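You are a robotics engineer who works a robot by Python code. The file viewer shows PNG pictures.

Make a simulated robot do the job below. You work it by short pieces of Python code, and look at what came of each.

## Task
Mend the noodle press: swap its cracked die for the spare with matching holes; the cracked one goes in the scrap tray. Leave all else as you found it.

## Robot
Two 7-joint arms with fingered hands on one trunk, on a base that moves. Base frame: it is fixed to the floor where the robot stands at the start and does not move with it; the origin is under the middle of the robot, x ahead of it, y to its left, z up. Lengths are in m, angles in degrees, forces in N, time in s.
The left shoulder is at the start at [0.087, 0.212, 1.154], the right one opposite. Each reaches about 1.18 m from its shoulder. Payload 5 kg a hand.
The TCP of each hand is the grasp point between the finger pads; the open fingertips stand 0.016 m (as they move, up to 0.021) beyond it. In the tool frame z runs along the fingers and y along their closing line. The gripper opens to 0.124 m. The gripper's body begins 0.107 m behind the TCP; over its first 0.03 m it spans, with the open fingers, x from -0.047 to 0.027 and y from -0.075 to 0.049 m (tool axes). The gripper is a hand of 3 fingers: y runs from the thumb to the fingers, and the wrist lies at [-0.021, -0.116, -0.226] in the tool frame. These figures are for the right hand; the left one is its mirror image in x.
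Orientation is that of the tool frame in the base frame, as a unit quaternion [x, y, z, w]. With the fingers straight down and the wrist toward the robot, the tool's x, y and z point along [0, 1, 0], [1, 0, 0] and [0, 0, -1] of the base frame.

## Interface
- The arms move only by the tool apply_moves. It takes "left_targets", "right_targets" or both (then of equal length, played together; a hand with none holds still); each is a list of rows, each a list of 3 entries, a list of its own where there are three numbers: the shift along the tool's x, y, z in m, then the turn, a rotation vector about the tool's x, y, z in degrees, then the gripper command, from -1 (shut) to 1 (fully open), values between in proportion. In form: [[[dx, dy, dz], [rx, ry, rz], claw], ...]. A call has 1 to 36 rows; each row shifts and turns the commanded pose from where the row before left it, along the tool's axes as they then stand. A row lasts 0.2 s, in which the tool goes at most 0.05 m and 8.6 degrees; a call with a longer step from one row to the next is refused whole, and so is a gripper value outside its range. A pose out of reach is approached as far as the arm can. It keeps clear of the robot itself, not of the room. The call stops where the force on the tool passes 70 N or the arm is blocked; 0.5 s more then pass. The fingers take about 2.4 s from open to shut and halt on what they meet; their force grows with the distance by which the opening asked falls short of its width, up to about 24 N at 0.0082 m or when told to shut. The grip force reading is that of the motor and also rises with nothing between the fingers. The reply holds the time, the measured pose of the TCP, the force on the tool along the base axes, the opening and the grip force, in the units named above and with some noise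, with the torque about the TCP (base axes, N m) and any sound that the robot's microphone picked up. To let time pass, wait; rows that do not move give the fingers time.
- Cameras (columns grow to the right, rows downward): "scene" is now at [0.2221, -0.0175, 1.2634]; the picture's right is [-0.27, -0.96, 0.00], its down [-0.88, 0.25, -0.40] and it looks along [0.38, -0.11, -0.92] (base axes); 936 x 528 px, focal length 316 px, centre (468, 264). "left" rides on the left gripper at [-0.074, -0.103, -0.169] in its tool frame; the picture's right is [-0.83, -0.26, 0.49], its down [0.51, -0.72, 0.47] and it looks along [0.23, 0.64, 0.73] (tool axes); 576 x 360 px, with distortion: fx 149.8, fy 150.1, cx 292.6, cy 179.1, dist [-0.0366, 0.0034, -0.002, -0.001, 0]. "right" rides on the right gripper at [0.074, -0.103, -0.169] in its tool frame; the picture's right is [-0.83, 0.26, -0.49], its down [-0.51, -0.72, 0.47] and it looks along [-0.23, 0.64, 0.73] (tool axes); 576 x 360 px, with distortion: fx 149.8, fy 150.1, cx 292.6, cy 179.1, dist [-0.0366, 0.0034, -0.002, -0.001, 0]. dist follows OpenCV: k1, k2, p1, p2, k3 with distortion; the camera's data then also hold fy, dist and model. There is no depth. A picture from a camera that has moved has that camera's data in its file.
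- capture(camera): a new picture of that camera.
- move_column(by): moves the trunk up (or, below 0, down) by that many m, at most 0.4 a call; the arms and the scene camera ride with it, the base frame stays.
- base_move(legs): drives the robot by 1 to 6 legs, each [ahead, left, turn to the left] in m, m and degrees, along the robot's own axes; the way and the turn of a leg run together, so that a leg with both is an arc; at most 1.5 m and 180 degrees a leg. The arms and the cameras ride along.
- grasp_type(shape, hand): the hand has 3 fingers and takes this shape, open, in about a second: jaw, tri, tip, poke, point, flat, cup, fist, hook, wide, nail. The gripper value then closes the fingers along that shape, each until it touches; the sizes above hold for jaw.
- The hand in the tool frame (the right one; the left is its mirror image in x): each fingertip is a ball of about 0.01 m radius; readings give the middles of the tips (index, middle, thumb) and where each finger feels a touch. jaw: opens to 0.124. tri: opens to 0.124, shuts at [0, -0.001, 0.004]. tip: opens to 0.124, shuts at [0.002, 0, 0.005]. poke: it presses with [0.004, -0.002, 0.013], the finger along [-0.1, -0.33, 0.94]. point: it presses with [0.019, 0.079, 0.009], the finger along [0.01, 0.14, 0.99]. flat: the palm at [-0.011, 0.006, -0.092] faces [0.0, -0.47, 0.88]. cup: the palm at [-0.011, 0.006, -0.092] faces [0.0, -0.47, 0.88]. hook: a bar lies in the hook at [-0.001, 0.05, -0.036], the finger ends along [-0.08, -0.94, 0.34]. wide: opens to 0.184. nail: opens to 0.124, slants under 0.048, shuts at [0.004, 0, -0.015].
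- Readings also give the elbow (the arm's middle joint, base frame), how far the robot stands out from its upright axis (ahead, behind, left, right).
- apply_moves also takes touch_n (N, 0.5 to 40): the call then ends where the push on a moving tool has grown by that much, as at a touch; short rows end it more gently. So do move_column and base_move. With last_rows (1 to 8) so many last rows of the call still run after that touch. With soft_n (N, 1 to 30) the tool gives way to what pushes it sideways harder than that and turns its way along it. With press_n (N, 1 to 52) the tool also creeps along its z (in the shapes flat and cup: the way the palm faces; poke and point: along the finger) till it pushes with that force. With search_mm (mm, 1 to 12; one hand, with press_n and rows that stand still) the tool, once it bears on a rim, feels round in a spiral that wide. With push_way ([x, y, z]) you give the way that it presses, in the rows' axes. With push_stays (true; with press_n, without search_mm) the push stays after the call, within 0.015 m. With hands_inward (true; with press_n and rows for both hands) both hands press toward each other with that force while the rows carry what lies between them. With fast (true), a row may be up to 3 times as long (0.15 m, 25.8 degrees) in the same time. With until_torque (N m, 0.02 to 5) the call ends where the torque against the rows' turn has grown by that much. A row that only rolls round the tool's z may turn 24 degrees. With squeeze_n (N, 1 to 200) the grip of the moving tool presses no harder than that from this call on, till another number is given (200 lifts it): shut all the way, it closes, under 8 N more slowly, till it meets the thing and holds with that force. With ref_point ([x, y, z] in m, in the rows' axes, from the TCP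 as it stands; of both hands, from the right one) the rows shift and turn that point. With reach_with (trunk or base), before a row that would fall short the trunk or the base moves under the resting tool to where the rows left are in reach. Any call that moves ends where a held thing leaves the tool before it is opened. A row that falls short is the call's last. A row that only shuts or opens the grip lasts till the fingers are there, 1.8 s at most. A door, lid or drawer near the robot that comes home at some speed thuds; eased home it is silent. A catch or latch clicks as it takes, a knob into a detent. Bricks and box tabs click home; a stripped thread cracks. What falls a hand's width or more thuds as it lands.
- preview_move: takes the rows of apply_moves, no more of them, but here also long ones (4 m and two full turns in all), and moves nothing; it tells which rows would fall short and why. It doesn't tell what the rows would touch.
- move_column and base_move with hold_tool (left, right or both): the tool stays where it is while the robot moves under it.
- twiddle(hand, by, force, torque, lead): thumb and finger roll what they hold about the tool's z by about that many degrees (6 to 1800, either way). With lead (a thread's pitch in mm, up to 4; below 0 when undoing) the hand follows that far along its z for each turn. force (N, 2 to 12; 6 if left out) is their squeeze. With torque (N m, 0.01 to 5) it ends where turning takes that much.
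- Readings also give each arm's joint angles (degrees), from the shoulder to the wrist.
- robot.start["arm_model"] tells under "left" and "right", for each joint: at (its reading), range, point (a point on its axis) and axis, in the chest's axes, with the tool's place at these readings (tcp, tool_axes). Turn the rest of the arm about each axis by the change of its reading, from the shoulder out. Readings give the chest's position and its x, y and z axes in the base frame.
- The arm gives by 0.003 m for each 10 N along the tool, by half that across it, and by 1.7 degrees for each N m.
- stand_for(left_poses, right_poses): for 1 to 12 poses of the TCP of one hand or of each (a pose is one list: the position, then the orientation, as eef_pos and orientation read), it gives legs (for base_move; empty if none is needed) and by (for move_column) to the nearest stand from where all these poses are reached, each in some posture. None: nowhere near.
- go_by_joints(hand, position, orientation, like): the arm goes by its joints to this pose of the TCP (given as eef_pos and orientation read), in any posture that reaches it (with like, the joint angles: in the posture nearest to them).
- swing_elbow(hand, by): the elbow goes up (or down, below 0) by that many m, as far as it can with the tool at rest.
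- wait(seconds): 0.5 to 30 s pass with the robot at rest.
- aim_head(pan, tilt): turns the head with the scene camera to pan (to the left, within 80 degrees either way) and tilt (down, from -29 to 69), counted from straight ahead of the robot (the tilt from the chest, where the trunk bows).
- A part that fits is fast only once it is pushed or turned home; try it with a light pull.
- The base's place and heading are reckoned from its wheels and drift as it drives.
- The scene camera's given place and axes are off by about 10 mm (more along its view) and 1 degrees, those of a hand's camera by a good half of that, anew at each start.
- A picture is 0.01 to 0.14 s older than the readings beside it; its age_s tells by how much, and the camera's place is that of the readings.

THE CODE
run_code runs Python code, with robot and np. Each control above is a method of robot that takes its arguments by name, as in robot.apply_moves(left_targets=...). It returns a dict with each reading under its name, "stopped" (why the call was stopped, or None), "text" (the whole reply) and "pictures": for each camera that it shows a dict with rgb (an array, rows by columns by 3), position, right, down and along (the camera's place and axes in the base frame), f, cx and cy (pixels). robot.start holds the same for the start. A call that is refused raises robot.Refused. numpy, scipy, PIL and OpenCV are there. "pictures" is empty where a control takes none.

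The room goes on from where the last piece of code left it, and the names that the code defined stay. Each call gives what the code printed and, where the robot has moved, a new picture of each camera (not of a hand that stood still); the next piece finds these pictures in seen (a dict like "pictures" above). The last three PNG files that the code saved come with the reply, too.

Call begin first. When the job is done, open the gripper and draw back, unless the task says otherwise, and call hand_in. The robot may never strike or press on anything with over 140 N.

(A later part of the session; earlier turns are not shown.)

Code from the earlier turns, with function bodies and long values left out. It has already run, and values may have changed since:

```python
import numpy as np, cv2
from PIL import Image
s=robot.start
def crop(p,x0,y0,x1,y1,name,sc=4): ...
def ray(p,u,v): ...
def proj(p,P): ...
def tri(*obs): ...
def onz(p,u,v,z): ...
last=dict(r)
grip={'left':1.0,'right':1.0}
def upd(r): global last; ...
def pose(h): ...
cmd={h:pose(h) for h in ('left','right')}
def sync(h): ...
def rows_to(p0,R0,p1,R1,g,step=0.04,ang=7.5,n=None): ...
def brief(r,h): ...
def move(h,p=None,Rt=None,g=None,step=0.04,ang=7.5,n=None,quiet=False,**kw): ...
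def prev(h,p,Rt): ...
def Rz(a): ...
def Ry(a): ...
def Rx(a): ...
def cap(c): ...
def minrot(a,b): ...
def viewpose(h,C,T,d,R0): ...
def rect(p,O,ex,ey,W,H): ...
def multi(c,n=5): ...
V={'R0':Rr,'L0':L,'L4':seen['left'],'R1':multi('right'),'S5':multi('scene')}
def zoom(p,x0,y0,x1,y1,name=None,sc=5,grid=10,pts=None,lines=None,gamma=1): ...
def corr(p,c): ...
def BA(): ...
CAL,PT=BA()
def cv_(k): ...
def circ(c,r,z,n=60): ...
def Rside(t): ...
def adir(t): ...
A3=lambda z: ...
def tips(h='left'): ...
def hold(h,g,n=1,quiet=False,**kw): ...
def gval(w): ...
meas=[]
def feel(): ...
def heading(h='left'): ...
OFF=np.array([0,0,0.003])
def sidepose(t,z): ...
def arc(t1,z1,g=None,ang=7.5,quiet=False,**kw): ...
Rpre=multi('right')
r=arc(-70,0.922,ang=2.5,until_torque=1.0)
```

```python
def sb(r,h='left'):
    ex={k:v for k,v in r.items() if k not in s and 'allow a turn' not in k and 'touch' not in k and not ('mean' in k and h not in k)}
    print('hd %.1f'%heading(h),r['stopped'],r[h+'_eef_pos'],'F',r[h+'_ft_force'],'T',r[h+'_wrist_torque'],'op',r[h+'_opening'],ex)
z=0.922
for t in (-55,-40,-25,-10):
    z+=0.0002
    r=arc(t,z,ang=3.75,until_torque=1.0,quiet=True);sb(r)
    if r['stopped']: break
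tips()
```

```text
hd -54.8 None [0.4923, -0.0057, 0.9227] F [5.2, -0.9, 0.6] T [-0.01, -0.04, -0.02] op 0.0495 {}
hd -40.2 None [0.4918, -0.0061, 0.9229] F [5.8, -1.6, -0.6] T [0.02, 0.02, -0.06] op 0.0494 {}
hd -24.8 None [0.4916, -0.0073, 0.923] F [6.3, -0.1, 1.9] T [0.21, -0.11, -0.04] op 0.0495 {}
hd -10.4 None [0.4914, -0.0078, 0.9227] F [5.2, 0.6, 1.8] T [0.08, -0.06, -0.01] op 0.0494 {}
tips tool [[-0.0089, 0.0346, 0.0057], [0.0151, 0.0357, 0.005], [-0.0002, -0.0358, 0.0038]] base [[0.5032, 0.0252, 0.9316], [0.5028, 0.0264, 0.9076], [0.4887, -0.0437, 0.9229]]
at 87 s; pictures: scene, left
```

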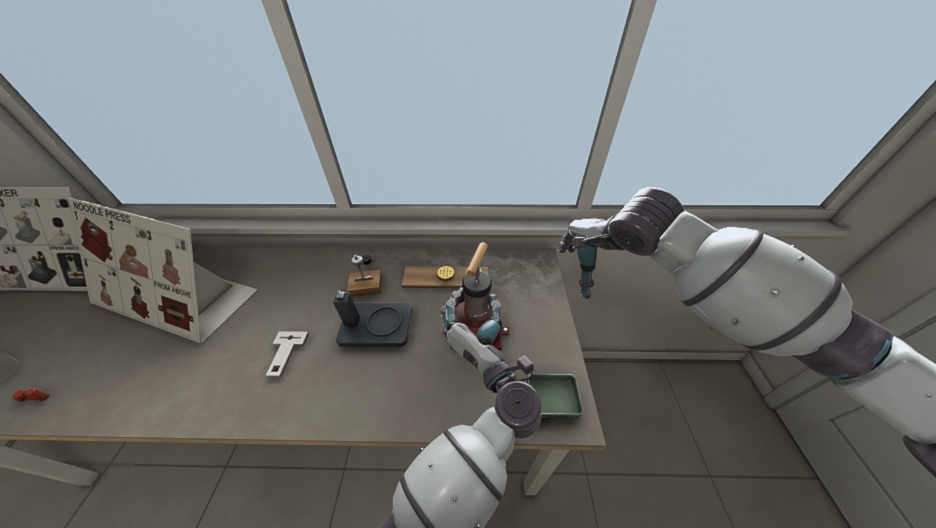

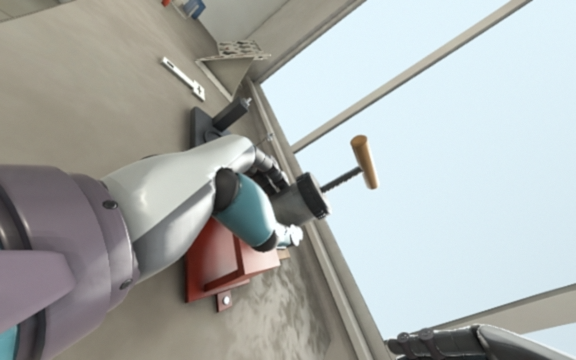

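```python
ax=np.array([0.4948,-0.0080])
def lift(dz,n=1,h='left',**kw):
    p,Rt=pose(h)
    return move(h,p+[0,0,dz],Rt,n=n,quiet=True,**kw)
r=hold('left',-1,3,quiet=True);sb(r)
r=lift(0.002,2);r=hold('left',-1,3,quiet=True);sb(r)
r=lift(0.002,2,touch_n=8);r=hold('left',-1,3,quiet=True);sb(r)
tips()
```

```text
hd -9.9 None [0.4914, -0.0078, 0.9227] F [5.6, -0.1, 2.9] T [0.08, -0.04, -0.04] op 0.0494 {'left_mean force': [5.64, -0.37, 2.78]}
hd -9.9 None [0.4914, -0.0078, 0.9232] F [6.0, 0.4, 0.5] T [0.04, 0.07, -0.03] op 0.0494 {'left_mean force': [5.46, 0.23, 0.14]}
hd -9.9 None [0.4917, -0.0074, 0.9228] F [5.8, 0.2, -3.7] T [-0.01, 0.03, -0.01] op 0.0494 {'left_mean force': [5.0, -0.46, -3.32]}
tips tool [[-0.0082, 0.0351, 0.0055], [0.0151, 0.0357, 0.005], [-0.0008, -0.0352, 0.003]] base [[0.5032, 0.0262, 0.931], [0.5027, 0.0269, 0.9077], [0.4886, -0.0426, 0.9236]]
at 90 s; pictures: scene
```

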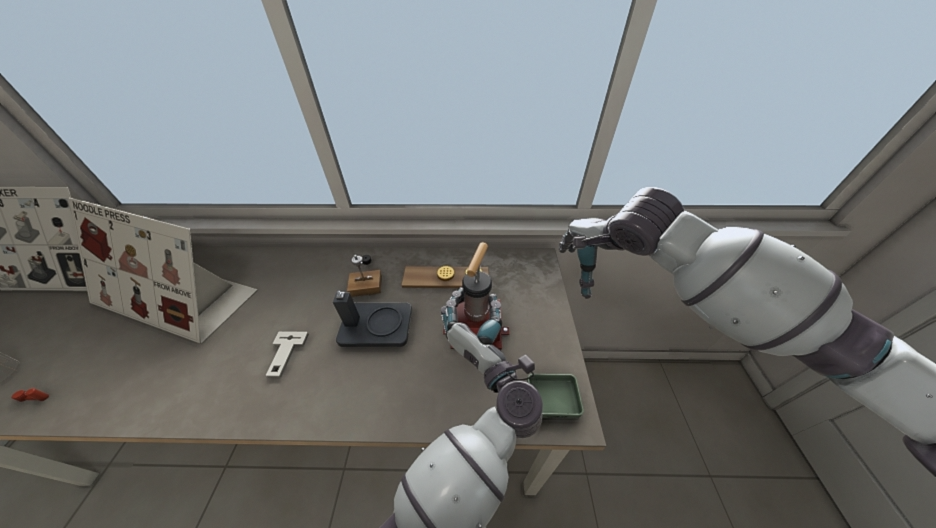

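```python
r=lift(0.003,3,touch_n=8);sb(r);r=hold('left',-1,3,quiet=True);sb(r)
tips()
```

```text
hd -9.9 None [0.4915, -0.0062, 0.9238] F [5.7, -2.2, -8.6] T [-0.09, 0.06, -0.03] op 0.0493 {}
hd -10.0 None [0.4915, -0.0062, 0.9239] F [4.9, -2.4, -9.2] T [-0.08, 0.05, -0.03] op 0.0493 {'left_mean force': [5.1, -2.46, -8.89]}
tips tool [[-0.0082, 0.0351, 0.0055], [0.0156, 0.0363, 0.0048], [0.0008, -0.0363, 0.0032]] base [[0.503, 0.0274, 0.9319], [0.5024, 0.0287, 0.9081], [0.4884, -0.0425, 0.9233]]
at 92 s; pictures: scene
```

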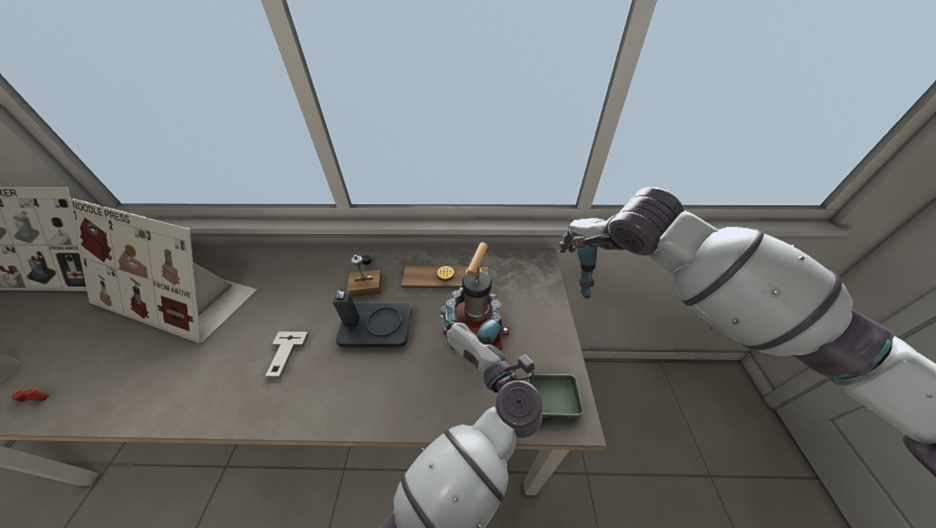

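```python
r=lift(-0.006,3);sb(r)
def goto_c(h,p,Rt,g=None,step=0.02,ang=7.5,n=None,**kw):
    # rows from the tracked commanded pose
    if g is not None: grip[h]=g
    p0,R0=cmd[h]
    rows=rows_to(p0,R0,np.array(p,float),Rt,grip[h],step,ang,n)
    r=upd(robot.apply_moves(**{h+'_targets':rows},**kw))
    if r['stopped']: sync(h)
    else: cmd[h]=(np.array(p,float),Rt)
    return r
def arc_c(t1,z1,ang=5,**kw):
    p,Rt=cmd['left'];zz=Rt.apply([0,0,1]);t0=np.degrees(np.arctan2(zz[1],zz[0]));z0=p[2]
    n=int(max(1,np.ceil(abs(t1-t0)/ang-0.05)));rows=[]
    for i in range(1,n+1):
        p1,R1=sidepose(t0+(t1-t0)*i/n,z0+(z1-z0)*i/n)
        rows+=rows_to(p,Rt,p1,R1,grip['left'],n=1);p,Rt=p1,R1
    r=upd(robot.apply_moves(left_targets=rows,**kw))
    if r['stopped']: sync('left')
    else: cmd['left']=(p,Rt)
    return r
def regrip(t,z):
    hold('left',gval(0.082),2,quiet=True)
    arc(t,z,quiet=True);arc(t,z,quiet=True);hold('left',grip['left'],2,quiet=True)
    sync('left')
    r=hold('left',-1,1,quiet=True);r=hold('left',-1,2,quiet=True);sb(r);feel()
total=73
def unscrew_stroke(z,t0=-85,t1=-10):
    global total
    regrip(t0,z)
    tp=t0
    for t in np.linspace(t0,t1,6)[1:]:
        r=arc_c(t,z+0.005,until_torque=0.8);total+=t-tp;tp=t;print(total,end=' ');sb(r)
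        if r['stopped'] or r['left_eef_pos'][2]>z+0.003: return False
    return True
ok=unscrew_stroke(0.922)
```

```text
hd -9.8 None [0.4919, -0.0066, 0.9219] F [6.0, -1.7, 2.0] T [0.07, -0.01, -0.03] op 0.0493 {}
hd -84.7 None [0.4958, -0.0067, 0.9229] F [1.3, -2.3, 0.5] T [-0.02, -0.03, -0.01] op 0.0508 {'left_mean force': [1.22, -1.87, 0.28]}
mid [ 0.0015 -0.0003  0.0037] [ 0.4958 -0.0104  0.9214]
88.0 hd -69.9 None [0.4939, -0.0075, 0.9254] F [4.6, -4.9, -6.8] T [-0.02, 0.12, -0.01] op 0.05 {}
at 103 s; pictures: scene, left
```

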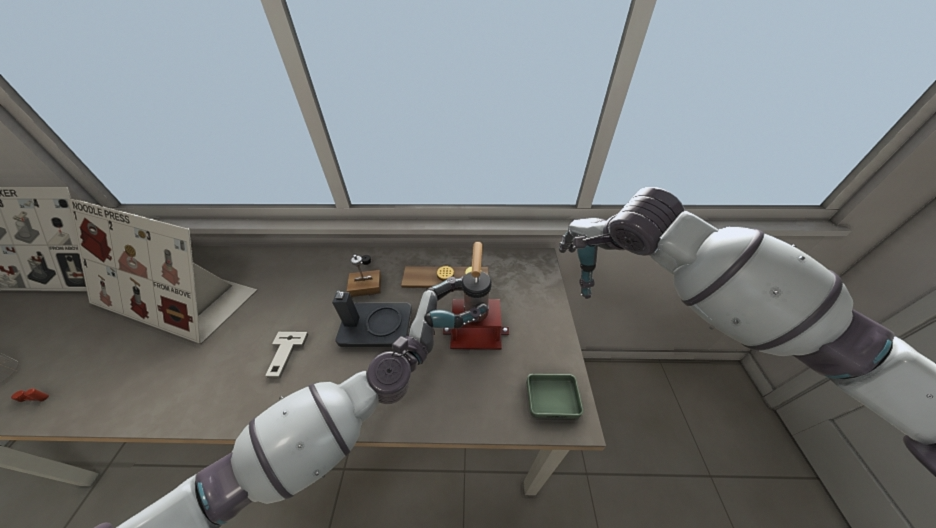

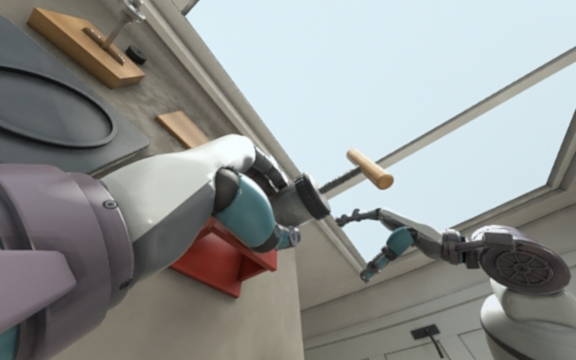

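```python
for t in (-55,-40,-25,-10):
    r=arc_c(t,0.927,until_torque=0.8);total+=15;print(total,end=' ');sb(r)
    if r['stopped']: break
```

```text
103.0 hd -55.2 None [0.4937, -0.0075, 0.9256] F [4.4, -4.8, -6.7] T [-0.02, 0.03, 0.01] op 0.0498 {}
118.0 hd -40.1 None [0.4938, -0.0061, 0.9251] F [5.5, -1.6, -6.7] T [0.03, -0.02, -0.04] op 0.0491 {}
133.0 hd -25.3 None [0.4936, -0.0064, 0.9255] F [5.3, 1.1, -7.6] T [0.01, 0.05, 0.05] op 0.0489 {}
148.0 hd -10.0 None [0.4934, -0.0064, 0.9254] F [7.4, 0.2, -3.6] T [0.04, 0.01, 0.02] op 0.0488 {}
at 106 s; pictures: scene, left
```

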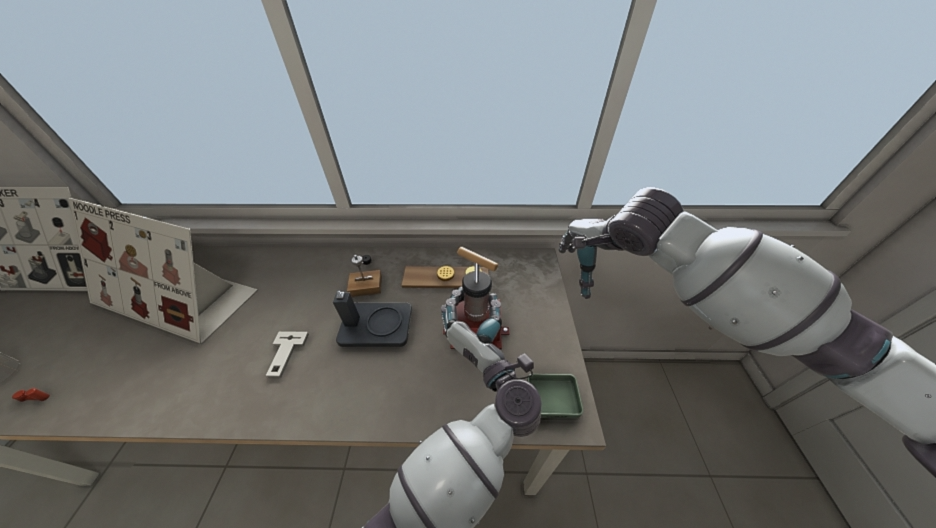

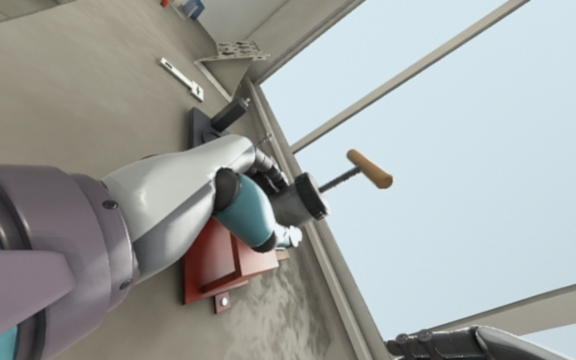

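```python
def pulltest(d=0.004):
    p,Rt=cmd['left']
    goto_c('left',p+[0,0,d],Rt,n=3);r=hold('left',-1,3,quiet=True);print('pull',end=' ');sb(r)
    return r['left_mean force'][2]<-7
def relax(z):
    p,Rt=cmd['left'];r=goto_c('left',[p[0],p[1],z],Rt,n=3);sb(r)
def unscrew_stroke(z,t0=-85,t1=-10):
    global total
    regrip(t0,z)
    tp=t0
    for t in np.linspace(t0,t1,6)[1:]:
        r=arc_c(t,z+0.004,until_torque=0.8);total+=t-tp;tp=t;print(total,end=' ');sb(r)
        if r['stopped']: return False
    return pulltest()
if pulltest():
    relax(0.9235)
    ok=unscrew_stroke(0.923);print(ok)
```

```text
pull hd -10.1 None [0.4932, -0.0065, 0.9246] F [6.3, 1.3, -11.7] T [-0.08, 0.05, -0.04] op 0.0488 {'left_mean force': [5.56, 0.57, -12.57]}
hd -10.0 None [0.4932, -0.0065, 0.9228] F [6.4, 1.8, 0.3] T [0.15, -0.04, -0.02] op 0.0485 {}
hd -85.1 None [0.4958, -0.0052, 0.9242] F [0.5, -0.5, 1.0] T [-0.01, 0.0, -0.06] op 0.0488 {'left_mean force': [0.02, 0.07, 0.46]}
mid [ 0.002  -0.0019  0.0042] [ 0.4943 -0.0095  0.9222]
163.0 hd -69.9 None [0.4939, -0.0038, 0.9239] F [1.8, 0.1, -6.0] T [-0.01, 0.05, -0.02] op 0.0481 {}
178.0 hd -55.0 None [0.494, -0.0046, 0.925] F [1.3, 3.6, -5.1] T [-0.01, 0.12, -0.04] op 0.0481 {}
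193.0 hd -40.1 None [0.4939, -0.0042, 0.9248] F [1.2, 4.1, -4.4] T [-0.07, 0.04, -0.02] op 0.0481 {}
208.0 hd -24.9 None [0.4922, -0.0049, 0.9251] F [0.7, 4.6, -4.3] T [-0.01, 0.11, 0.02] op 0.0471 {}
223.0 hd -9.8 None [0.4913, -0.0056, 0.9245] F [-0.7, 5.0, -4.5] T [-0.04, 0.03, 0.02] op 0.047 {}
pull hd -10.0 None [0.4919, -0.0059, 0.9262] F [-2.2, 3.0, -12.3] T [-0.07, 0.08, 0.0] op 0.047 {'left_mean force': [-2.06, 3.18, -11.5]}
True
at 124 s; pictures: scene
```

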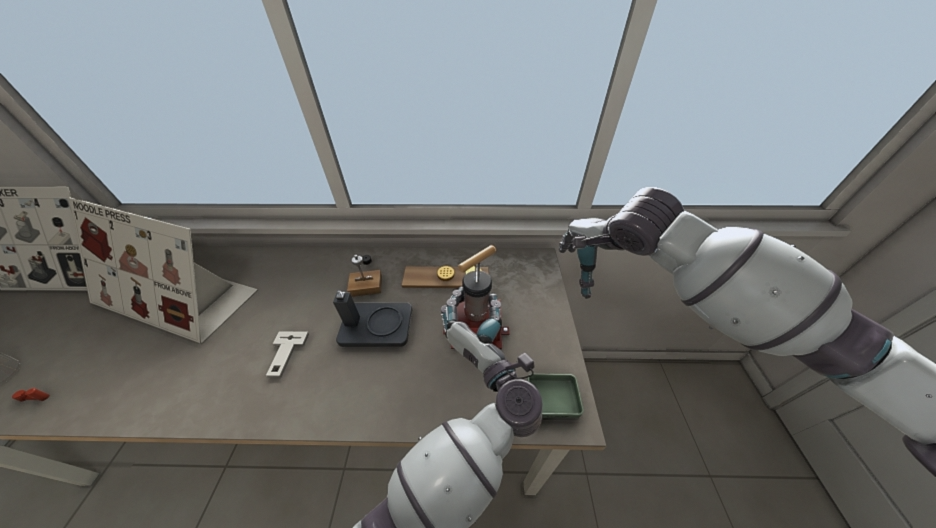

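```python
zc=0.923
for k in range(2):
    relax(zc+0.001); zc+=0.0006
    ok=unscrew_stroke(zc);print(ok)
    if not ok: break
Rn=multi('right');zoom(Rn,20,60,220,260,'a.png',5)
```

```text
hd -9.9 None [0.4911, -0.0056, 0.9236] F [1.5, 4.0, 1.8] T [0.21, 0.0, -0.04] op 0.0471 {}
hd -85.1 None [0.4957, -0.0064, 0.9232] F [0.6, -0.1, -0.1] T [-0.03, -0.01, 0.0] op 0.051 {'left_mean force': [-0.15, -0.06, -0.08]}
mid [ 0.002  -0.0008  0.0033] [ 0.4951 -0.0097  0.9212]
238.0 hd -70.5 None [0.4946, -0.0067, 0.9243] F [4.9, -3.1, -6.6] T [-0.04, 0.15, -0.06] op 0.0505 {}
253.0 hd -55.3 None [0.4936, -0.0048, 0.9237] F [4.1, -3.2, -4.9] T [-0.07, 0.08, -0.04] op 0.0506 {}
268.0 hd -40.3 None [0.4931, -0.005, 0.924] F [4.5, -0.6, -5.8] T [-0.01, 0.07, -0.04] op 0.0502 {}
283.0 hd -25.3 None [0.4913, -0.0062, 0.9248] F [5.7, 1.7, -5.4] T [-0.06, 0.0, -0.02] op 0.0501 {}
298.0 hd -10.1 None [0.4921, -0.0058, 0.9256] F [4.6, 1.3, -7.0] T [-0.02, 0.04, 0.0] op 0.0501 {}
pull hd -10.0 None [0.4919, -0.0075, 0.9261] F [3.7, 0.7, -15.5] T [-0.12, 0.06, -0.02] op 0.0498 {'left_mean force': [3.56, -0.19, -15.18]}
True
hd -10.1 None [0.4912, -0.0061, 0.9249] F [4.8, 0.2, -0.5] T [0.1, -0.03, -0.04] op 0.0499 {}
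hd -85.4 None [0.4965, -0.0054, 0.9222] F [0.5, -0.9, 1.2] T [0.01, 0.0, 0.04] op 0.0504 {'left_mean force': [0.79, -0.36, 0.86]}
mid [ 0.002  -0.0012  0.004 ] [ 0.4956 -0.0095  0.9201]
313.0 hd -69.6 None [0.4956, -0.0052, 0.9241] F [2.9, -2.1, -8.2] T [0.01, 0.12, 0.0] op 0.0501 {}
328.0 hd -54.9 None [0.4951, -0.0052, 0.9244] F [3.8, -2.7, -8.1] T [-0.05, 0.16, -0.02] op 0.05 {}
343.0 hd -39.8 None [0.4937, -0.0048, 0.9247] F [3.9, -1.7, -7.9] T [-0.08, 0.12, 0.01] op 0.0499 {}
358.0 hd -24.8 None [0.4933, -0.0051, 0.9248] F [4.6, 1.3, -8.5] T [-0.06, 0.08, -0.01] op 0.0493 {}
373.0 hd -9.8 None [0.4941, -0.0071, 0.9242] F [3.8, 2.2, -7.3] T [-0.06, 0.03, -0.01] op 0.0493 {}
pull hd -9.8 None [0.4927, -0.0059, 0.9246] F [3.6, 0.6, -13.8] T [-0.17, 0.02, -0.08] op 0.0493 {'left_mean force': [4.47, 0.83, -14.18]}
True
at 156 s; pictures: scene, a.png
```

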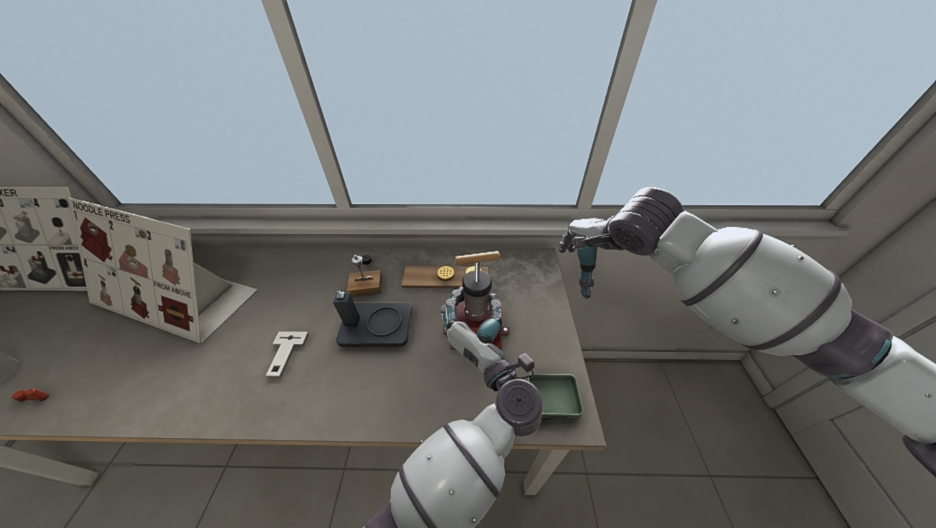

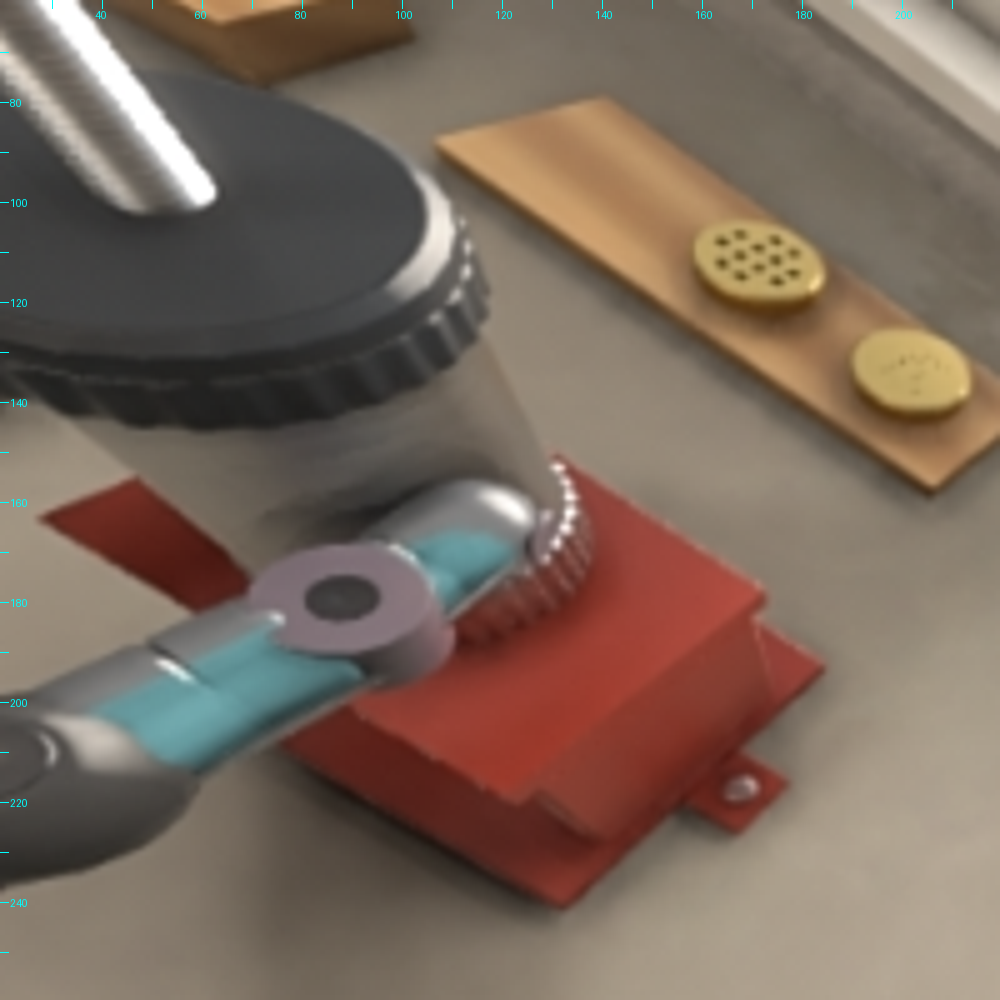

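```python
relax(zc+0.001)
Rn=multi('right')
a=zoom(Rpre,0,60,150,200,None,5);b=zoom(Rn,0,60,150,200,None,5)
I=Image.new('RGB',(1500,700));I.paste(a,(0,0));I.paste(b,(750,0));I.save('a.png')
q=corr(Rn,CAL['R'])
print(proj(q,[[0.4905,-0.004,0.975],[0.4905,-0.004,0.979]]))
```

```text
hd -9.6 None [0.4923, -0.0066, 0.9222] F [5.0, 1.1, -0.3] T [0.15, -0.02, -0.06] op 0.0493 {}
[[ 54.38935727 100.50161702]
 [ 51.00591325  96.19588996]]
at 157 s; pictures: scene, a.png
```

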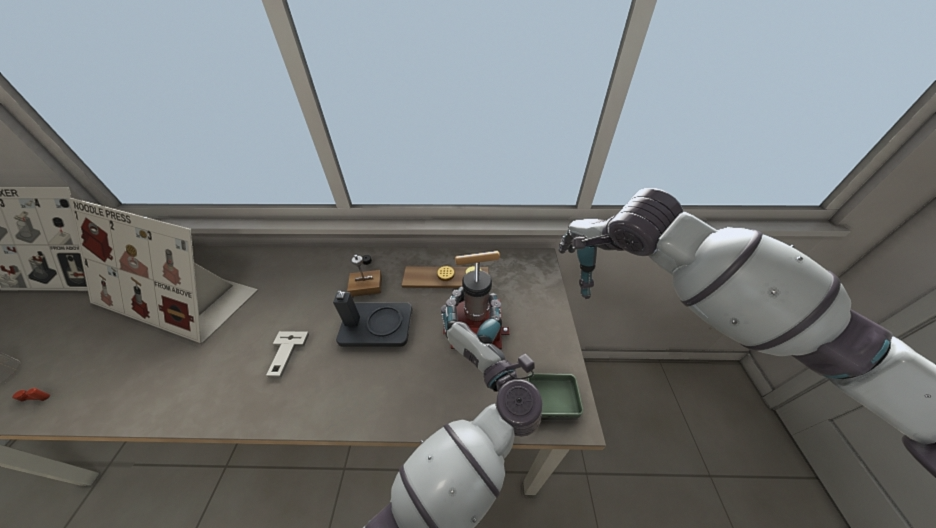

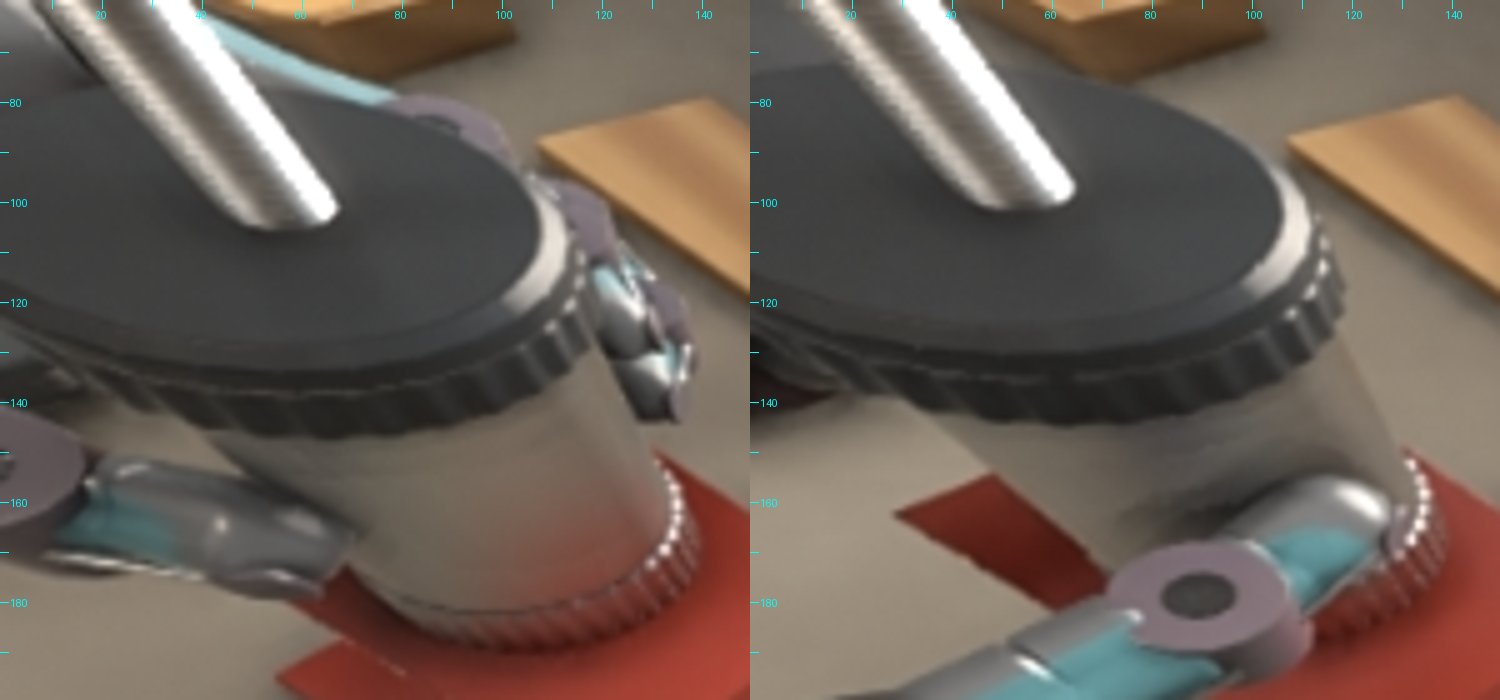

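```python
for k in range(3):
    zc+=0.0006
    ok=unscrew_stroke(zc);print(ok)
    if not ok: break
    relax(zc+0.0005)
```

```text
hd -85.2 None [0.4946, -0.0045, 0.9248] F [1.0, -0.9, 1.6] T [-0.01, -0.04, -0.04] op 0.0509 {'left_mean force': [1.02, -0.22, 0.73]}
mid [ 0.0019 -0.0003  0.0044] [ 0.4947 -0.0089  0.9229]
388.0 hd -70.2 None [0.4939, -0.0057, 0.9254] F [-0.2, 1.3, -6.8] T [0.01, 0.09, 0.0] op 0.05 {}
403.0 hd -54.7 None [0.4937, -0.005, 0.9258] F [1.1, 3.3, -7.0] T [0.01, 0.09, 0.01] op 0.0499 {}
418.0 hd -39.9 None [0.4931, -0.0061, 0.9262] F [0.2, 2.7, -9.0] T [-0.06, 0.14, -0.04] op 0.0498 {}
433.0 hd -24.7 None [0.4909, -0.0068, 0.927] F [-0.2, 4.9, -9.7] T [-0.13, 0.08, 0.01] op 0.049 {}
448.0 hd -9.6 None [0.4923, -0.0061, 0.9265] F [-1.6, 4.1, -8.7] T [-0.02, 0.02, -0.06] op 0.049 {}
pull hd -9.7 None [0.4914, -0.0061, 0.9278] F [-1.1, 3.0, -17.2] T [-0.12, 0.06, -0.02] op 0.049 {'left_mean force': [-0.77, 2.83, -16.65]}
True
hd -9.5 None [0.4921, -0.0081, 0.9249] F [-0.9, 3.4, -1.9] T [0.14, -0.02, -0.06] op 0.049 {}
hd -84.9 None [0.4945, -0.0039, 0.9263] F [2.4, -3.2, 0.6] T [0.0, 0.0, 0.02] op 0.0501 {'left_mean force': [2.46, -2.31, 0.19]}
mid [ 0.0022 -0.0007  0.0034] [ 0.4941 -0.0073  0.9241]
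463.0 hd -70.1 None [0.4942, -0.0053, 0.9253] F [2.1, 1.3, -5.8] T [0.06, 0.11, -0.06] op 0.0493 {}
478.0 hd -55.1 None [0.4933, -0.0043, 0.9261] F [3.3, 1.8, -4.0] T [0.01, 0.07, 0.01] op 0.0494 {}
493.0 hd -40.0 None [0.4915, -0.0042, 0.9273] F [5.0, 3.0, -3.3] T [-0.04, 0.09, -0.02] op 0.0499 {}
508.0 hd -25.1 None [0.4912, -0.0047, 0.9276] F [1.9, 2.8, -5.5] T [-0.01, 0.02, 0.0] op 0.0499 {}
523.0 hd -10.1 None [0.4914, -0.0068, 0.9279] F [2.2, 4.2, -3.1] T [0.07, -0.02, 0.02] op 0.05 {}
pull hd -10.1 None [0.4922, -0.0076, 0.9269] F [1.8, 2.6, -10.8] T [-0.03, 0.04, -0.03] op 0.0498 {'left_mean force': [2.03, 2.32, -10.49]}
True
hd -10.1 None [0.492, -0.0059, 0.9256] F [2.1, 2.5, 3.4] T [0.2, -0.08, -0.05] op 0.0498 {}
hd -85.4 None [0.4949, -0.0075, 0.9263] F [0.3, -1.9, -0.5] T [0.01, 0.02, -0.06] op 0.0503 {'left_mean force': [1.33, -2.07, -0.07]}
mid [ 0.0015 -0.0005  0.0047] [ 0.4948 -0.0123  0.9248]
538.0 hd -70.1 None [0.4947, -0.0055, 0.927] F [3.1, -6.1, -6.4] T [-0.03, 0.14, -0.02] op 0.0487 {}
553.0 hd -55.1 None [0.4943, -0.0057, 0.9271] F [5.0, -6.5, -4.4] T [-0.04, 0.05, -0.03] op 0.0487 {}
568.0 hd -39.8 None [0.4942, -0.0056, 0.9273] F [4.3, -4.2, -5.6] T [0.01, 0.04, -0.02] op 0.0481 {}
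583.0 hd -25.1 None [0.4931, -0.0058, 0.9277] F [7.0, -2.8, -5.1] T [0.0, 0.02, -0.04] op 0.0481 {}
598.0 hd -9.9 None [0.4929, -0.0059, 0.9276] F [5.8, -1.8, -2.9] T [0.02, -0.01, -0.06] op 0.0481 {}
pull hd -9.8 None [0.4934, -0.0066, 0.9279] F [4.6, -1.8, -11.8] T [-0.08, 0.01, -0.01] op 0.0483 {'left_mean force': [3.73, -1.96, -13.28]}
True
hd -9.9 None [0.4925, -0.0067, 0.927] F [4.7, -1.6, 1.4] T [0.13, -0.01, -0.05] op 0.0484 {}
at 207 s; pictures: scene, left
```

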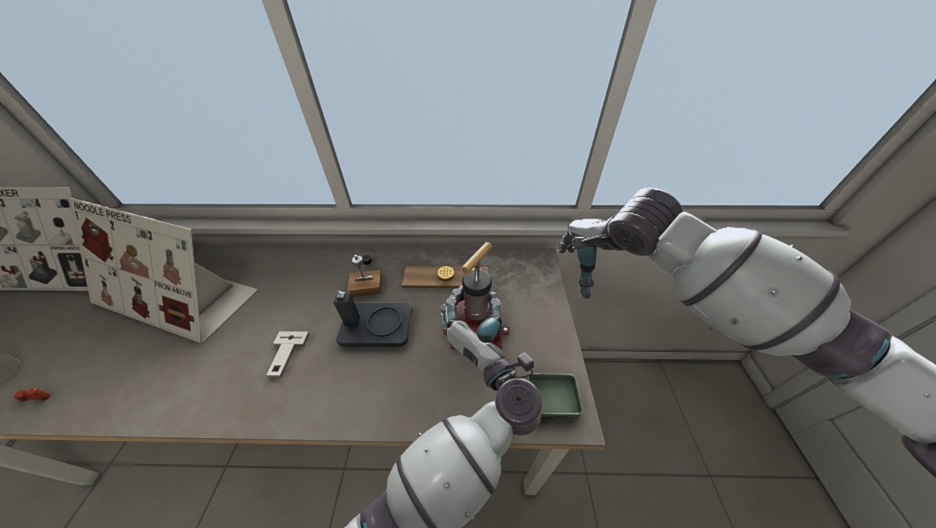

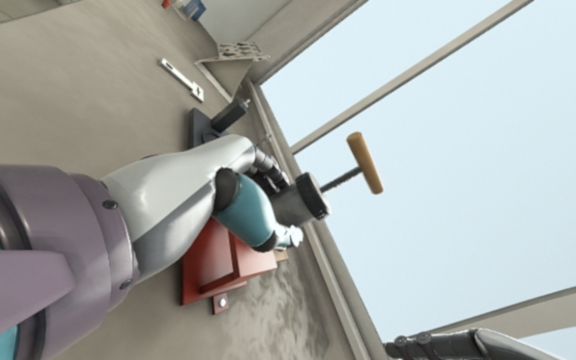

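```python
Rn2=multi('right')
a=zoom(Rn,0,60,150,200,None,5);b=zoom(Rn2,0,60,150,200,None,5)
I=Image.new('RGB',(1500,700));I.paste(a,(0,0));I.paste(b,(750,0));I.save('a.png')
```

```text
at 207 s; pictures: a.png
```

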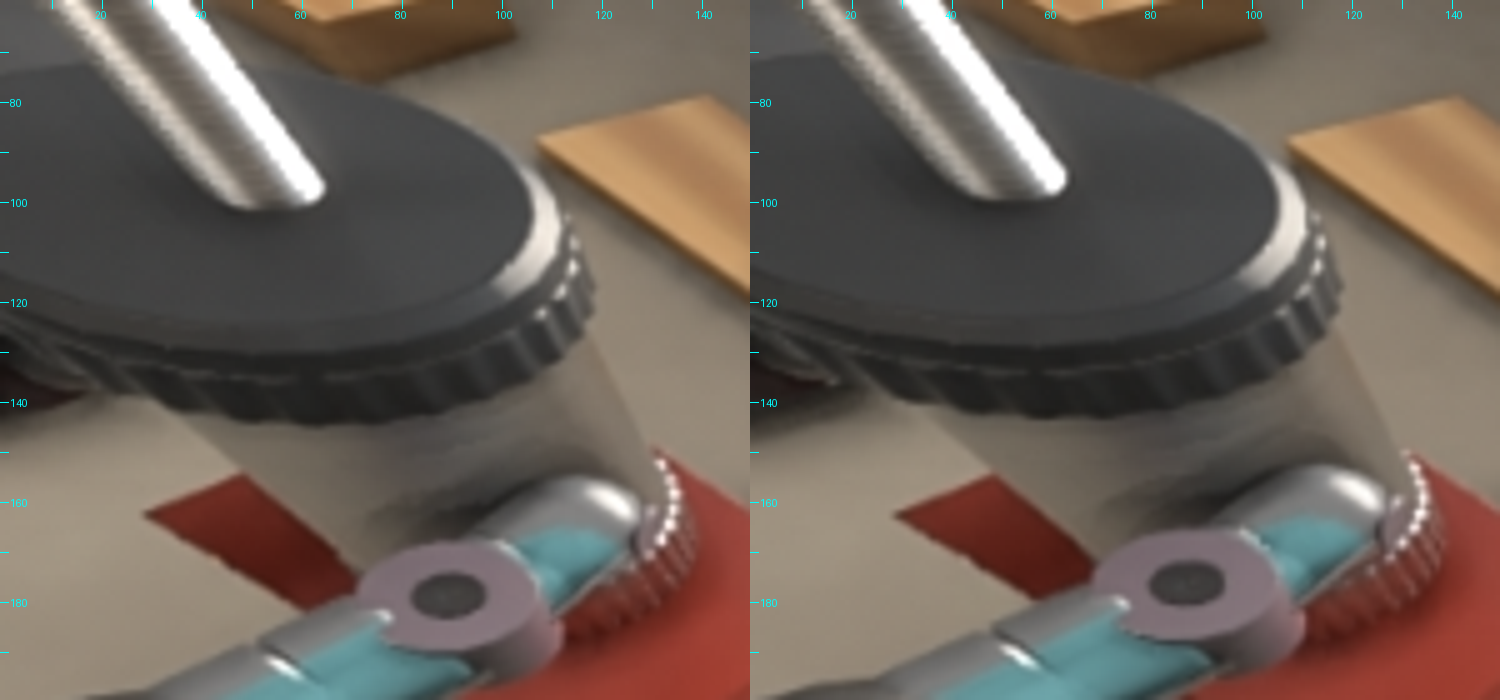

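```python
for k in range(3):
    zc+=0.0006
    ok=unscrew_stroke(zc);print(ok)
    if not ok: break
    relax(zc+0.0005)
```

```text
hd -85.3 None [0.4966, -0.0055, 0.9274] F [1.7, -1.1, -0.2] T [-0.04, -0.02, -0.01] op 0.05 {'left_mean force': [1.52, -0.83, 0.13]}
mid [ 0.0018 -0.0024  0.0036] [ 0.4945 -0.0093  0.9256]
613.0 hd -69.7 None [0.4939, -0.0059, 0.9282] F [5.7, -1.6, -4.7] T [-0.04, 0.1, 0.02] op 0.0491 {}
628.0 hd -54.9 None [0.4939, -0.006, 0.928] F [7.4, 1.1, -4.2] T [-0.05, 0.05, 0.0] op 0.0491 {}
643.0 hd -39.8 None [0.4934, -0.006, 0.9285] F [4.9, 3.2, -3.8] T [0.04, -0.02, 0.02] op 0.0491 {}
658.0 hd -24.7 None [0.4928, -0.0055, 0.9296] F [4.5, 4.2, -5.1] T [0.05, -0.02, 0.01] op 0.0489 {}
673.0 hd -9.7 None [0.4926, -0.0062, 0.9296] F [3.7, 4.6, -3.5] T [0.08, 0.01, 0.04] op 0.0488 {}
pull hd -9.6 None [0.493, -0.0056, 0.9303] F [4.2, 4.2, -10.2] T [-0.06, 0.01, -0.06] op 0.0488 {'left_mean force': [4.24, 3.28, -11.11]}
True
hd -9.6 None [0.4933, -0.0059, 0.9266] F [5.2, 4.3, 5.2] T [0.2, -0.04, 0.0] op 0.0486 {}
hd -85.0 None [0.4951, -0.0043, 0.9263] F [1.2, 0.0, 1.2] T [0.0, -0.05, 0.03] op 0.051 {'left_mean force': [1.3, -0.74, 0.45]}
mid [ 0.002  -0.0002  0.0044] [ 0.4953 -0.0087  0.9243]
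688.0 hd -70.3 None [0.494, -0.0046, 0.9291] F [1.3, 1.2, -10.8] T [-0.03, 0.14, -0.03] op 0.0504 {}
703.0 hd -55.1 None [0.4944, -0.0034, 0.9287] F [-0.2, 1.9, -10.6] T [0.0, 0.11, -0.03] op 0.0496 {}
718.0 hd -40.1 None [0.4928, -0.0058, 0.9285] F [0.9, 3.2, -10.2] T [0.02, 0.05, -0.01] op 0.0496 {}
733.0 hd -24.9 None [0.4918, -0.0066, 0.9318] F [1.1, 1.1, -4.3] T [0.09, -0.04, 0.02] op 0.0497 {}
748.0 hd -10.3 None [0.4897, -0.0069, 0.9312] F [0.8, 2.0, -4.0] T [0.1, -0.05, 0.03] op 0.0497 {}
pull hd -10.3 None [0.4913, -0.0087, 0.934] F [0.8, 1.8, -5.7] T [0.08, 0.0, -0.02] op 0.0497 {'left_mean force': [0.02, 2.02, -5.08]}
False
at 240 s; pictures: scene, left
```

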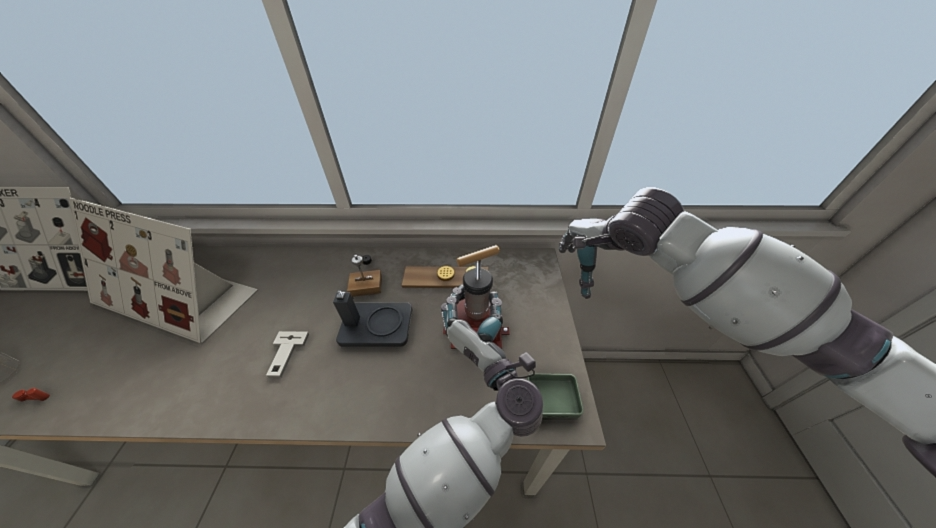

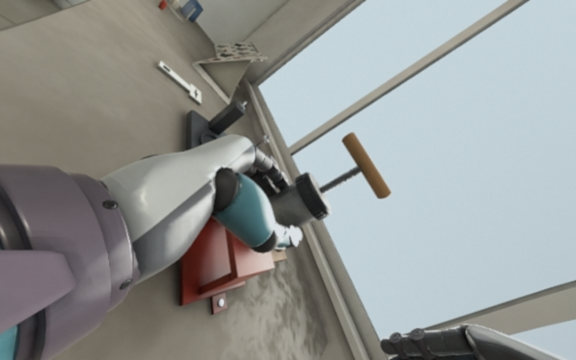

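```python
rel_cmd=cmd['left'];rel_pose=pose('left');print(rel_cmd[0],rel_pose[0])
Lrel=multi('left');Rrel=multi('right')
p,Rt=cmd['left']
for dz in (0.005,0.010,0.016,0.024,0.04):
    r=goto_c('left',p+[0,0,dz],Rt,step=0.002,touch_n=6);sb(r)
    if r['stopped']:break
tips()
Rn3=multi('right');zoom(Rn3,0,60,220,260,'a.png',5)
```

```text
[ 0.49184558 -0.00747906  0.9352    ] [ 0.4913 -0.0087  0.934 ]
hd -10.4 None [0.4914, -0.0086, 0.9404] F [-0.5, 1.1, -4.7] T [0.08, 0.02, -0.01] op 0.0497 {}
hd -10.4 None [0.4901, -0.0061, 0.9445] F [-1.0, 0.4, -4.7] T [0.01, -0.01, -0.02] op 0.0497 {}
hd -10.2 None [0.4915, -0.0092, 0.9511] F [-0.4, 0.8, -5.9] T [0.01, 0.0, 0.01] op 0.0495 {}
hd -10.2 None [0.4915, -0.0088, 0.9598] F [0.4, 1.0, -4.7] T [-0.02, -0.02, 0.05] op 0.0495 {}
hd -10.2 None [0.4915, -0.0073, 0.976] F [0.7, 0.0, -4.5] T [0.01, 0.0, -0.03] op 0.0495 {}
tips tool [[-0.0077, 0.0358, 0.0048], [0.017, 0.0351, 0.0048], [-0.0001, -0.0361, 0.003]] base [[0.5026, 0.027, 0.9839], [0.5025, 0.0265, 0.9592], [0.488, -0.0434, 0.9759]]
at 247 s; pictures: scene, left, a.png
```

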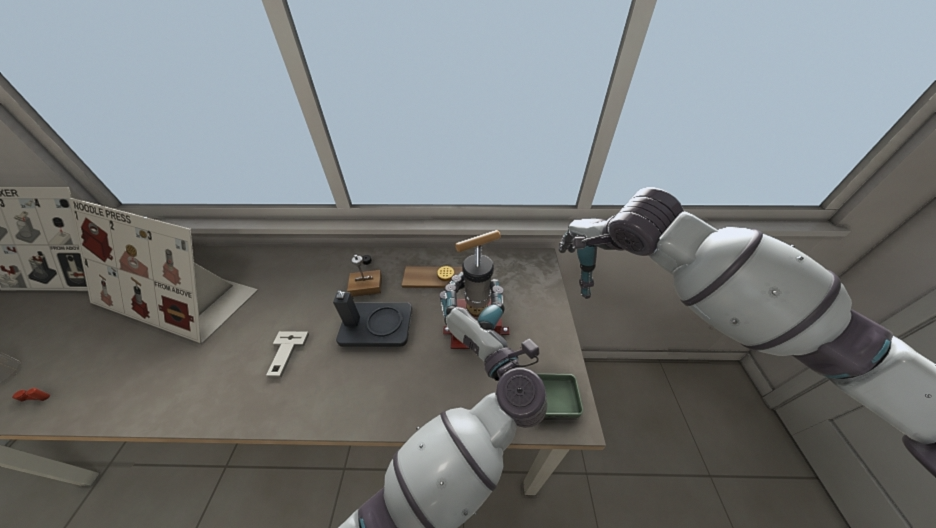

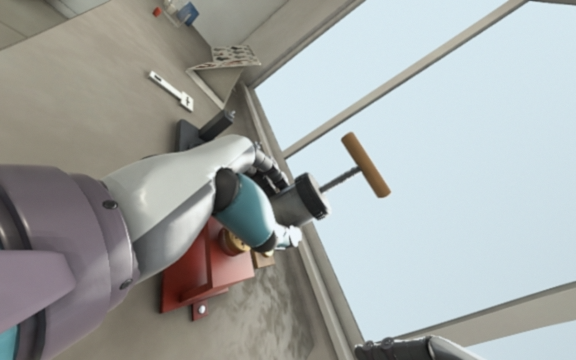

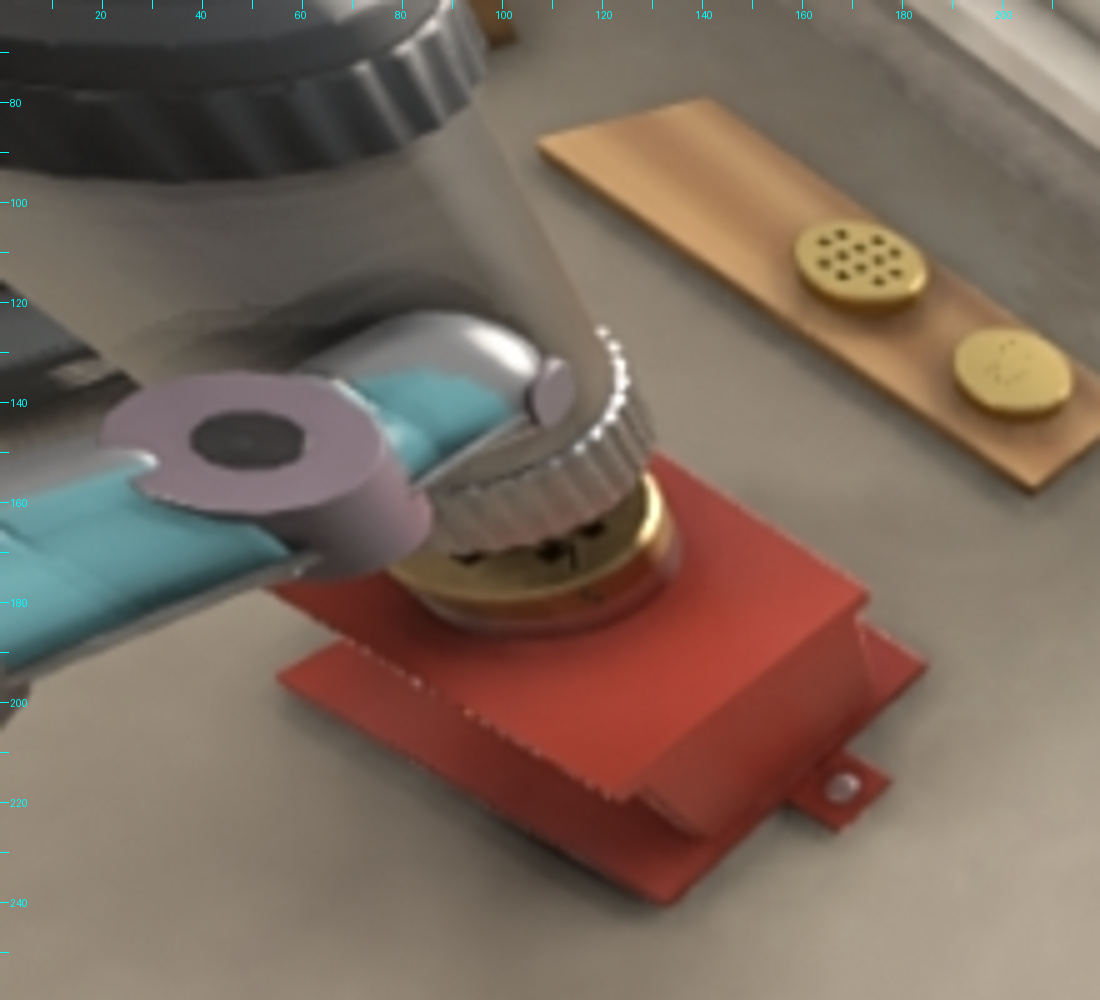

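```python
Lhold0=multi('left')
p,Rt=cmd['left']
r=goto_c('left',[p[0],p[1],1.05],Rt,step=0.012);sb(r)
r=goto_c('left',[0.53,0.36,1.07],Rt,step=0.02);sb(r);brief(r,'left')
V['R8']=multi('right');zoom(V['R8'],20,70,230,250,'a.png',6)
```

```text
hd -10.3 None [0.4921, -0.0081, 1.0501] F [0.6, 0.9, -4.5] T [0.01, -0.02, 0.03] op 0.0495 {}
hd -10.1 None [0.5297, 0.3597, 1.0721] F [-0.2, 0.0, -4.0] T [0.01, 0.05, 0.0] op 0.0497 {}
t 252.9 stop None | pos [0.5297, 0.3597, 1.0721] q [0.063, 0.705, -0.061, 0.704] F [-0.2, 0.0, -4.0] T [0.01, 0.05, 0.0] open 0.0497 gf 24.0 elb [-0.0759, 0.5381, 0.9912] J [14.6, 44.3, -21.3, 124.1, 136.4, 65.7, -12.2]
   extra {'left_touch': [[-0.0077, 0.0284, 0.0044], [0.016, 0.028, 0.0049], [0.001, -0.0286, 0.0033]], "left joints allow a turn about the tool's z of": [210.0, -30.0]}
at 253 s; pictures: scene, left, a.png
```

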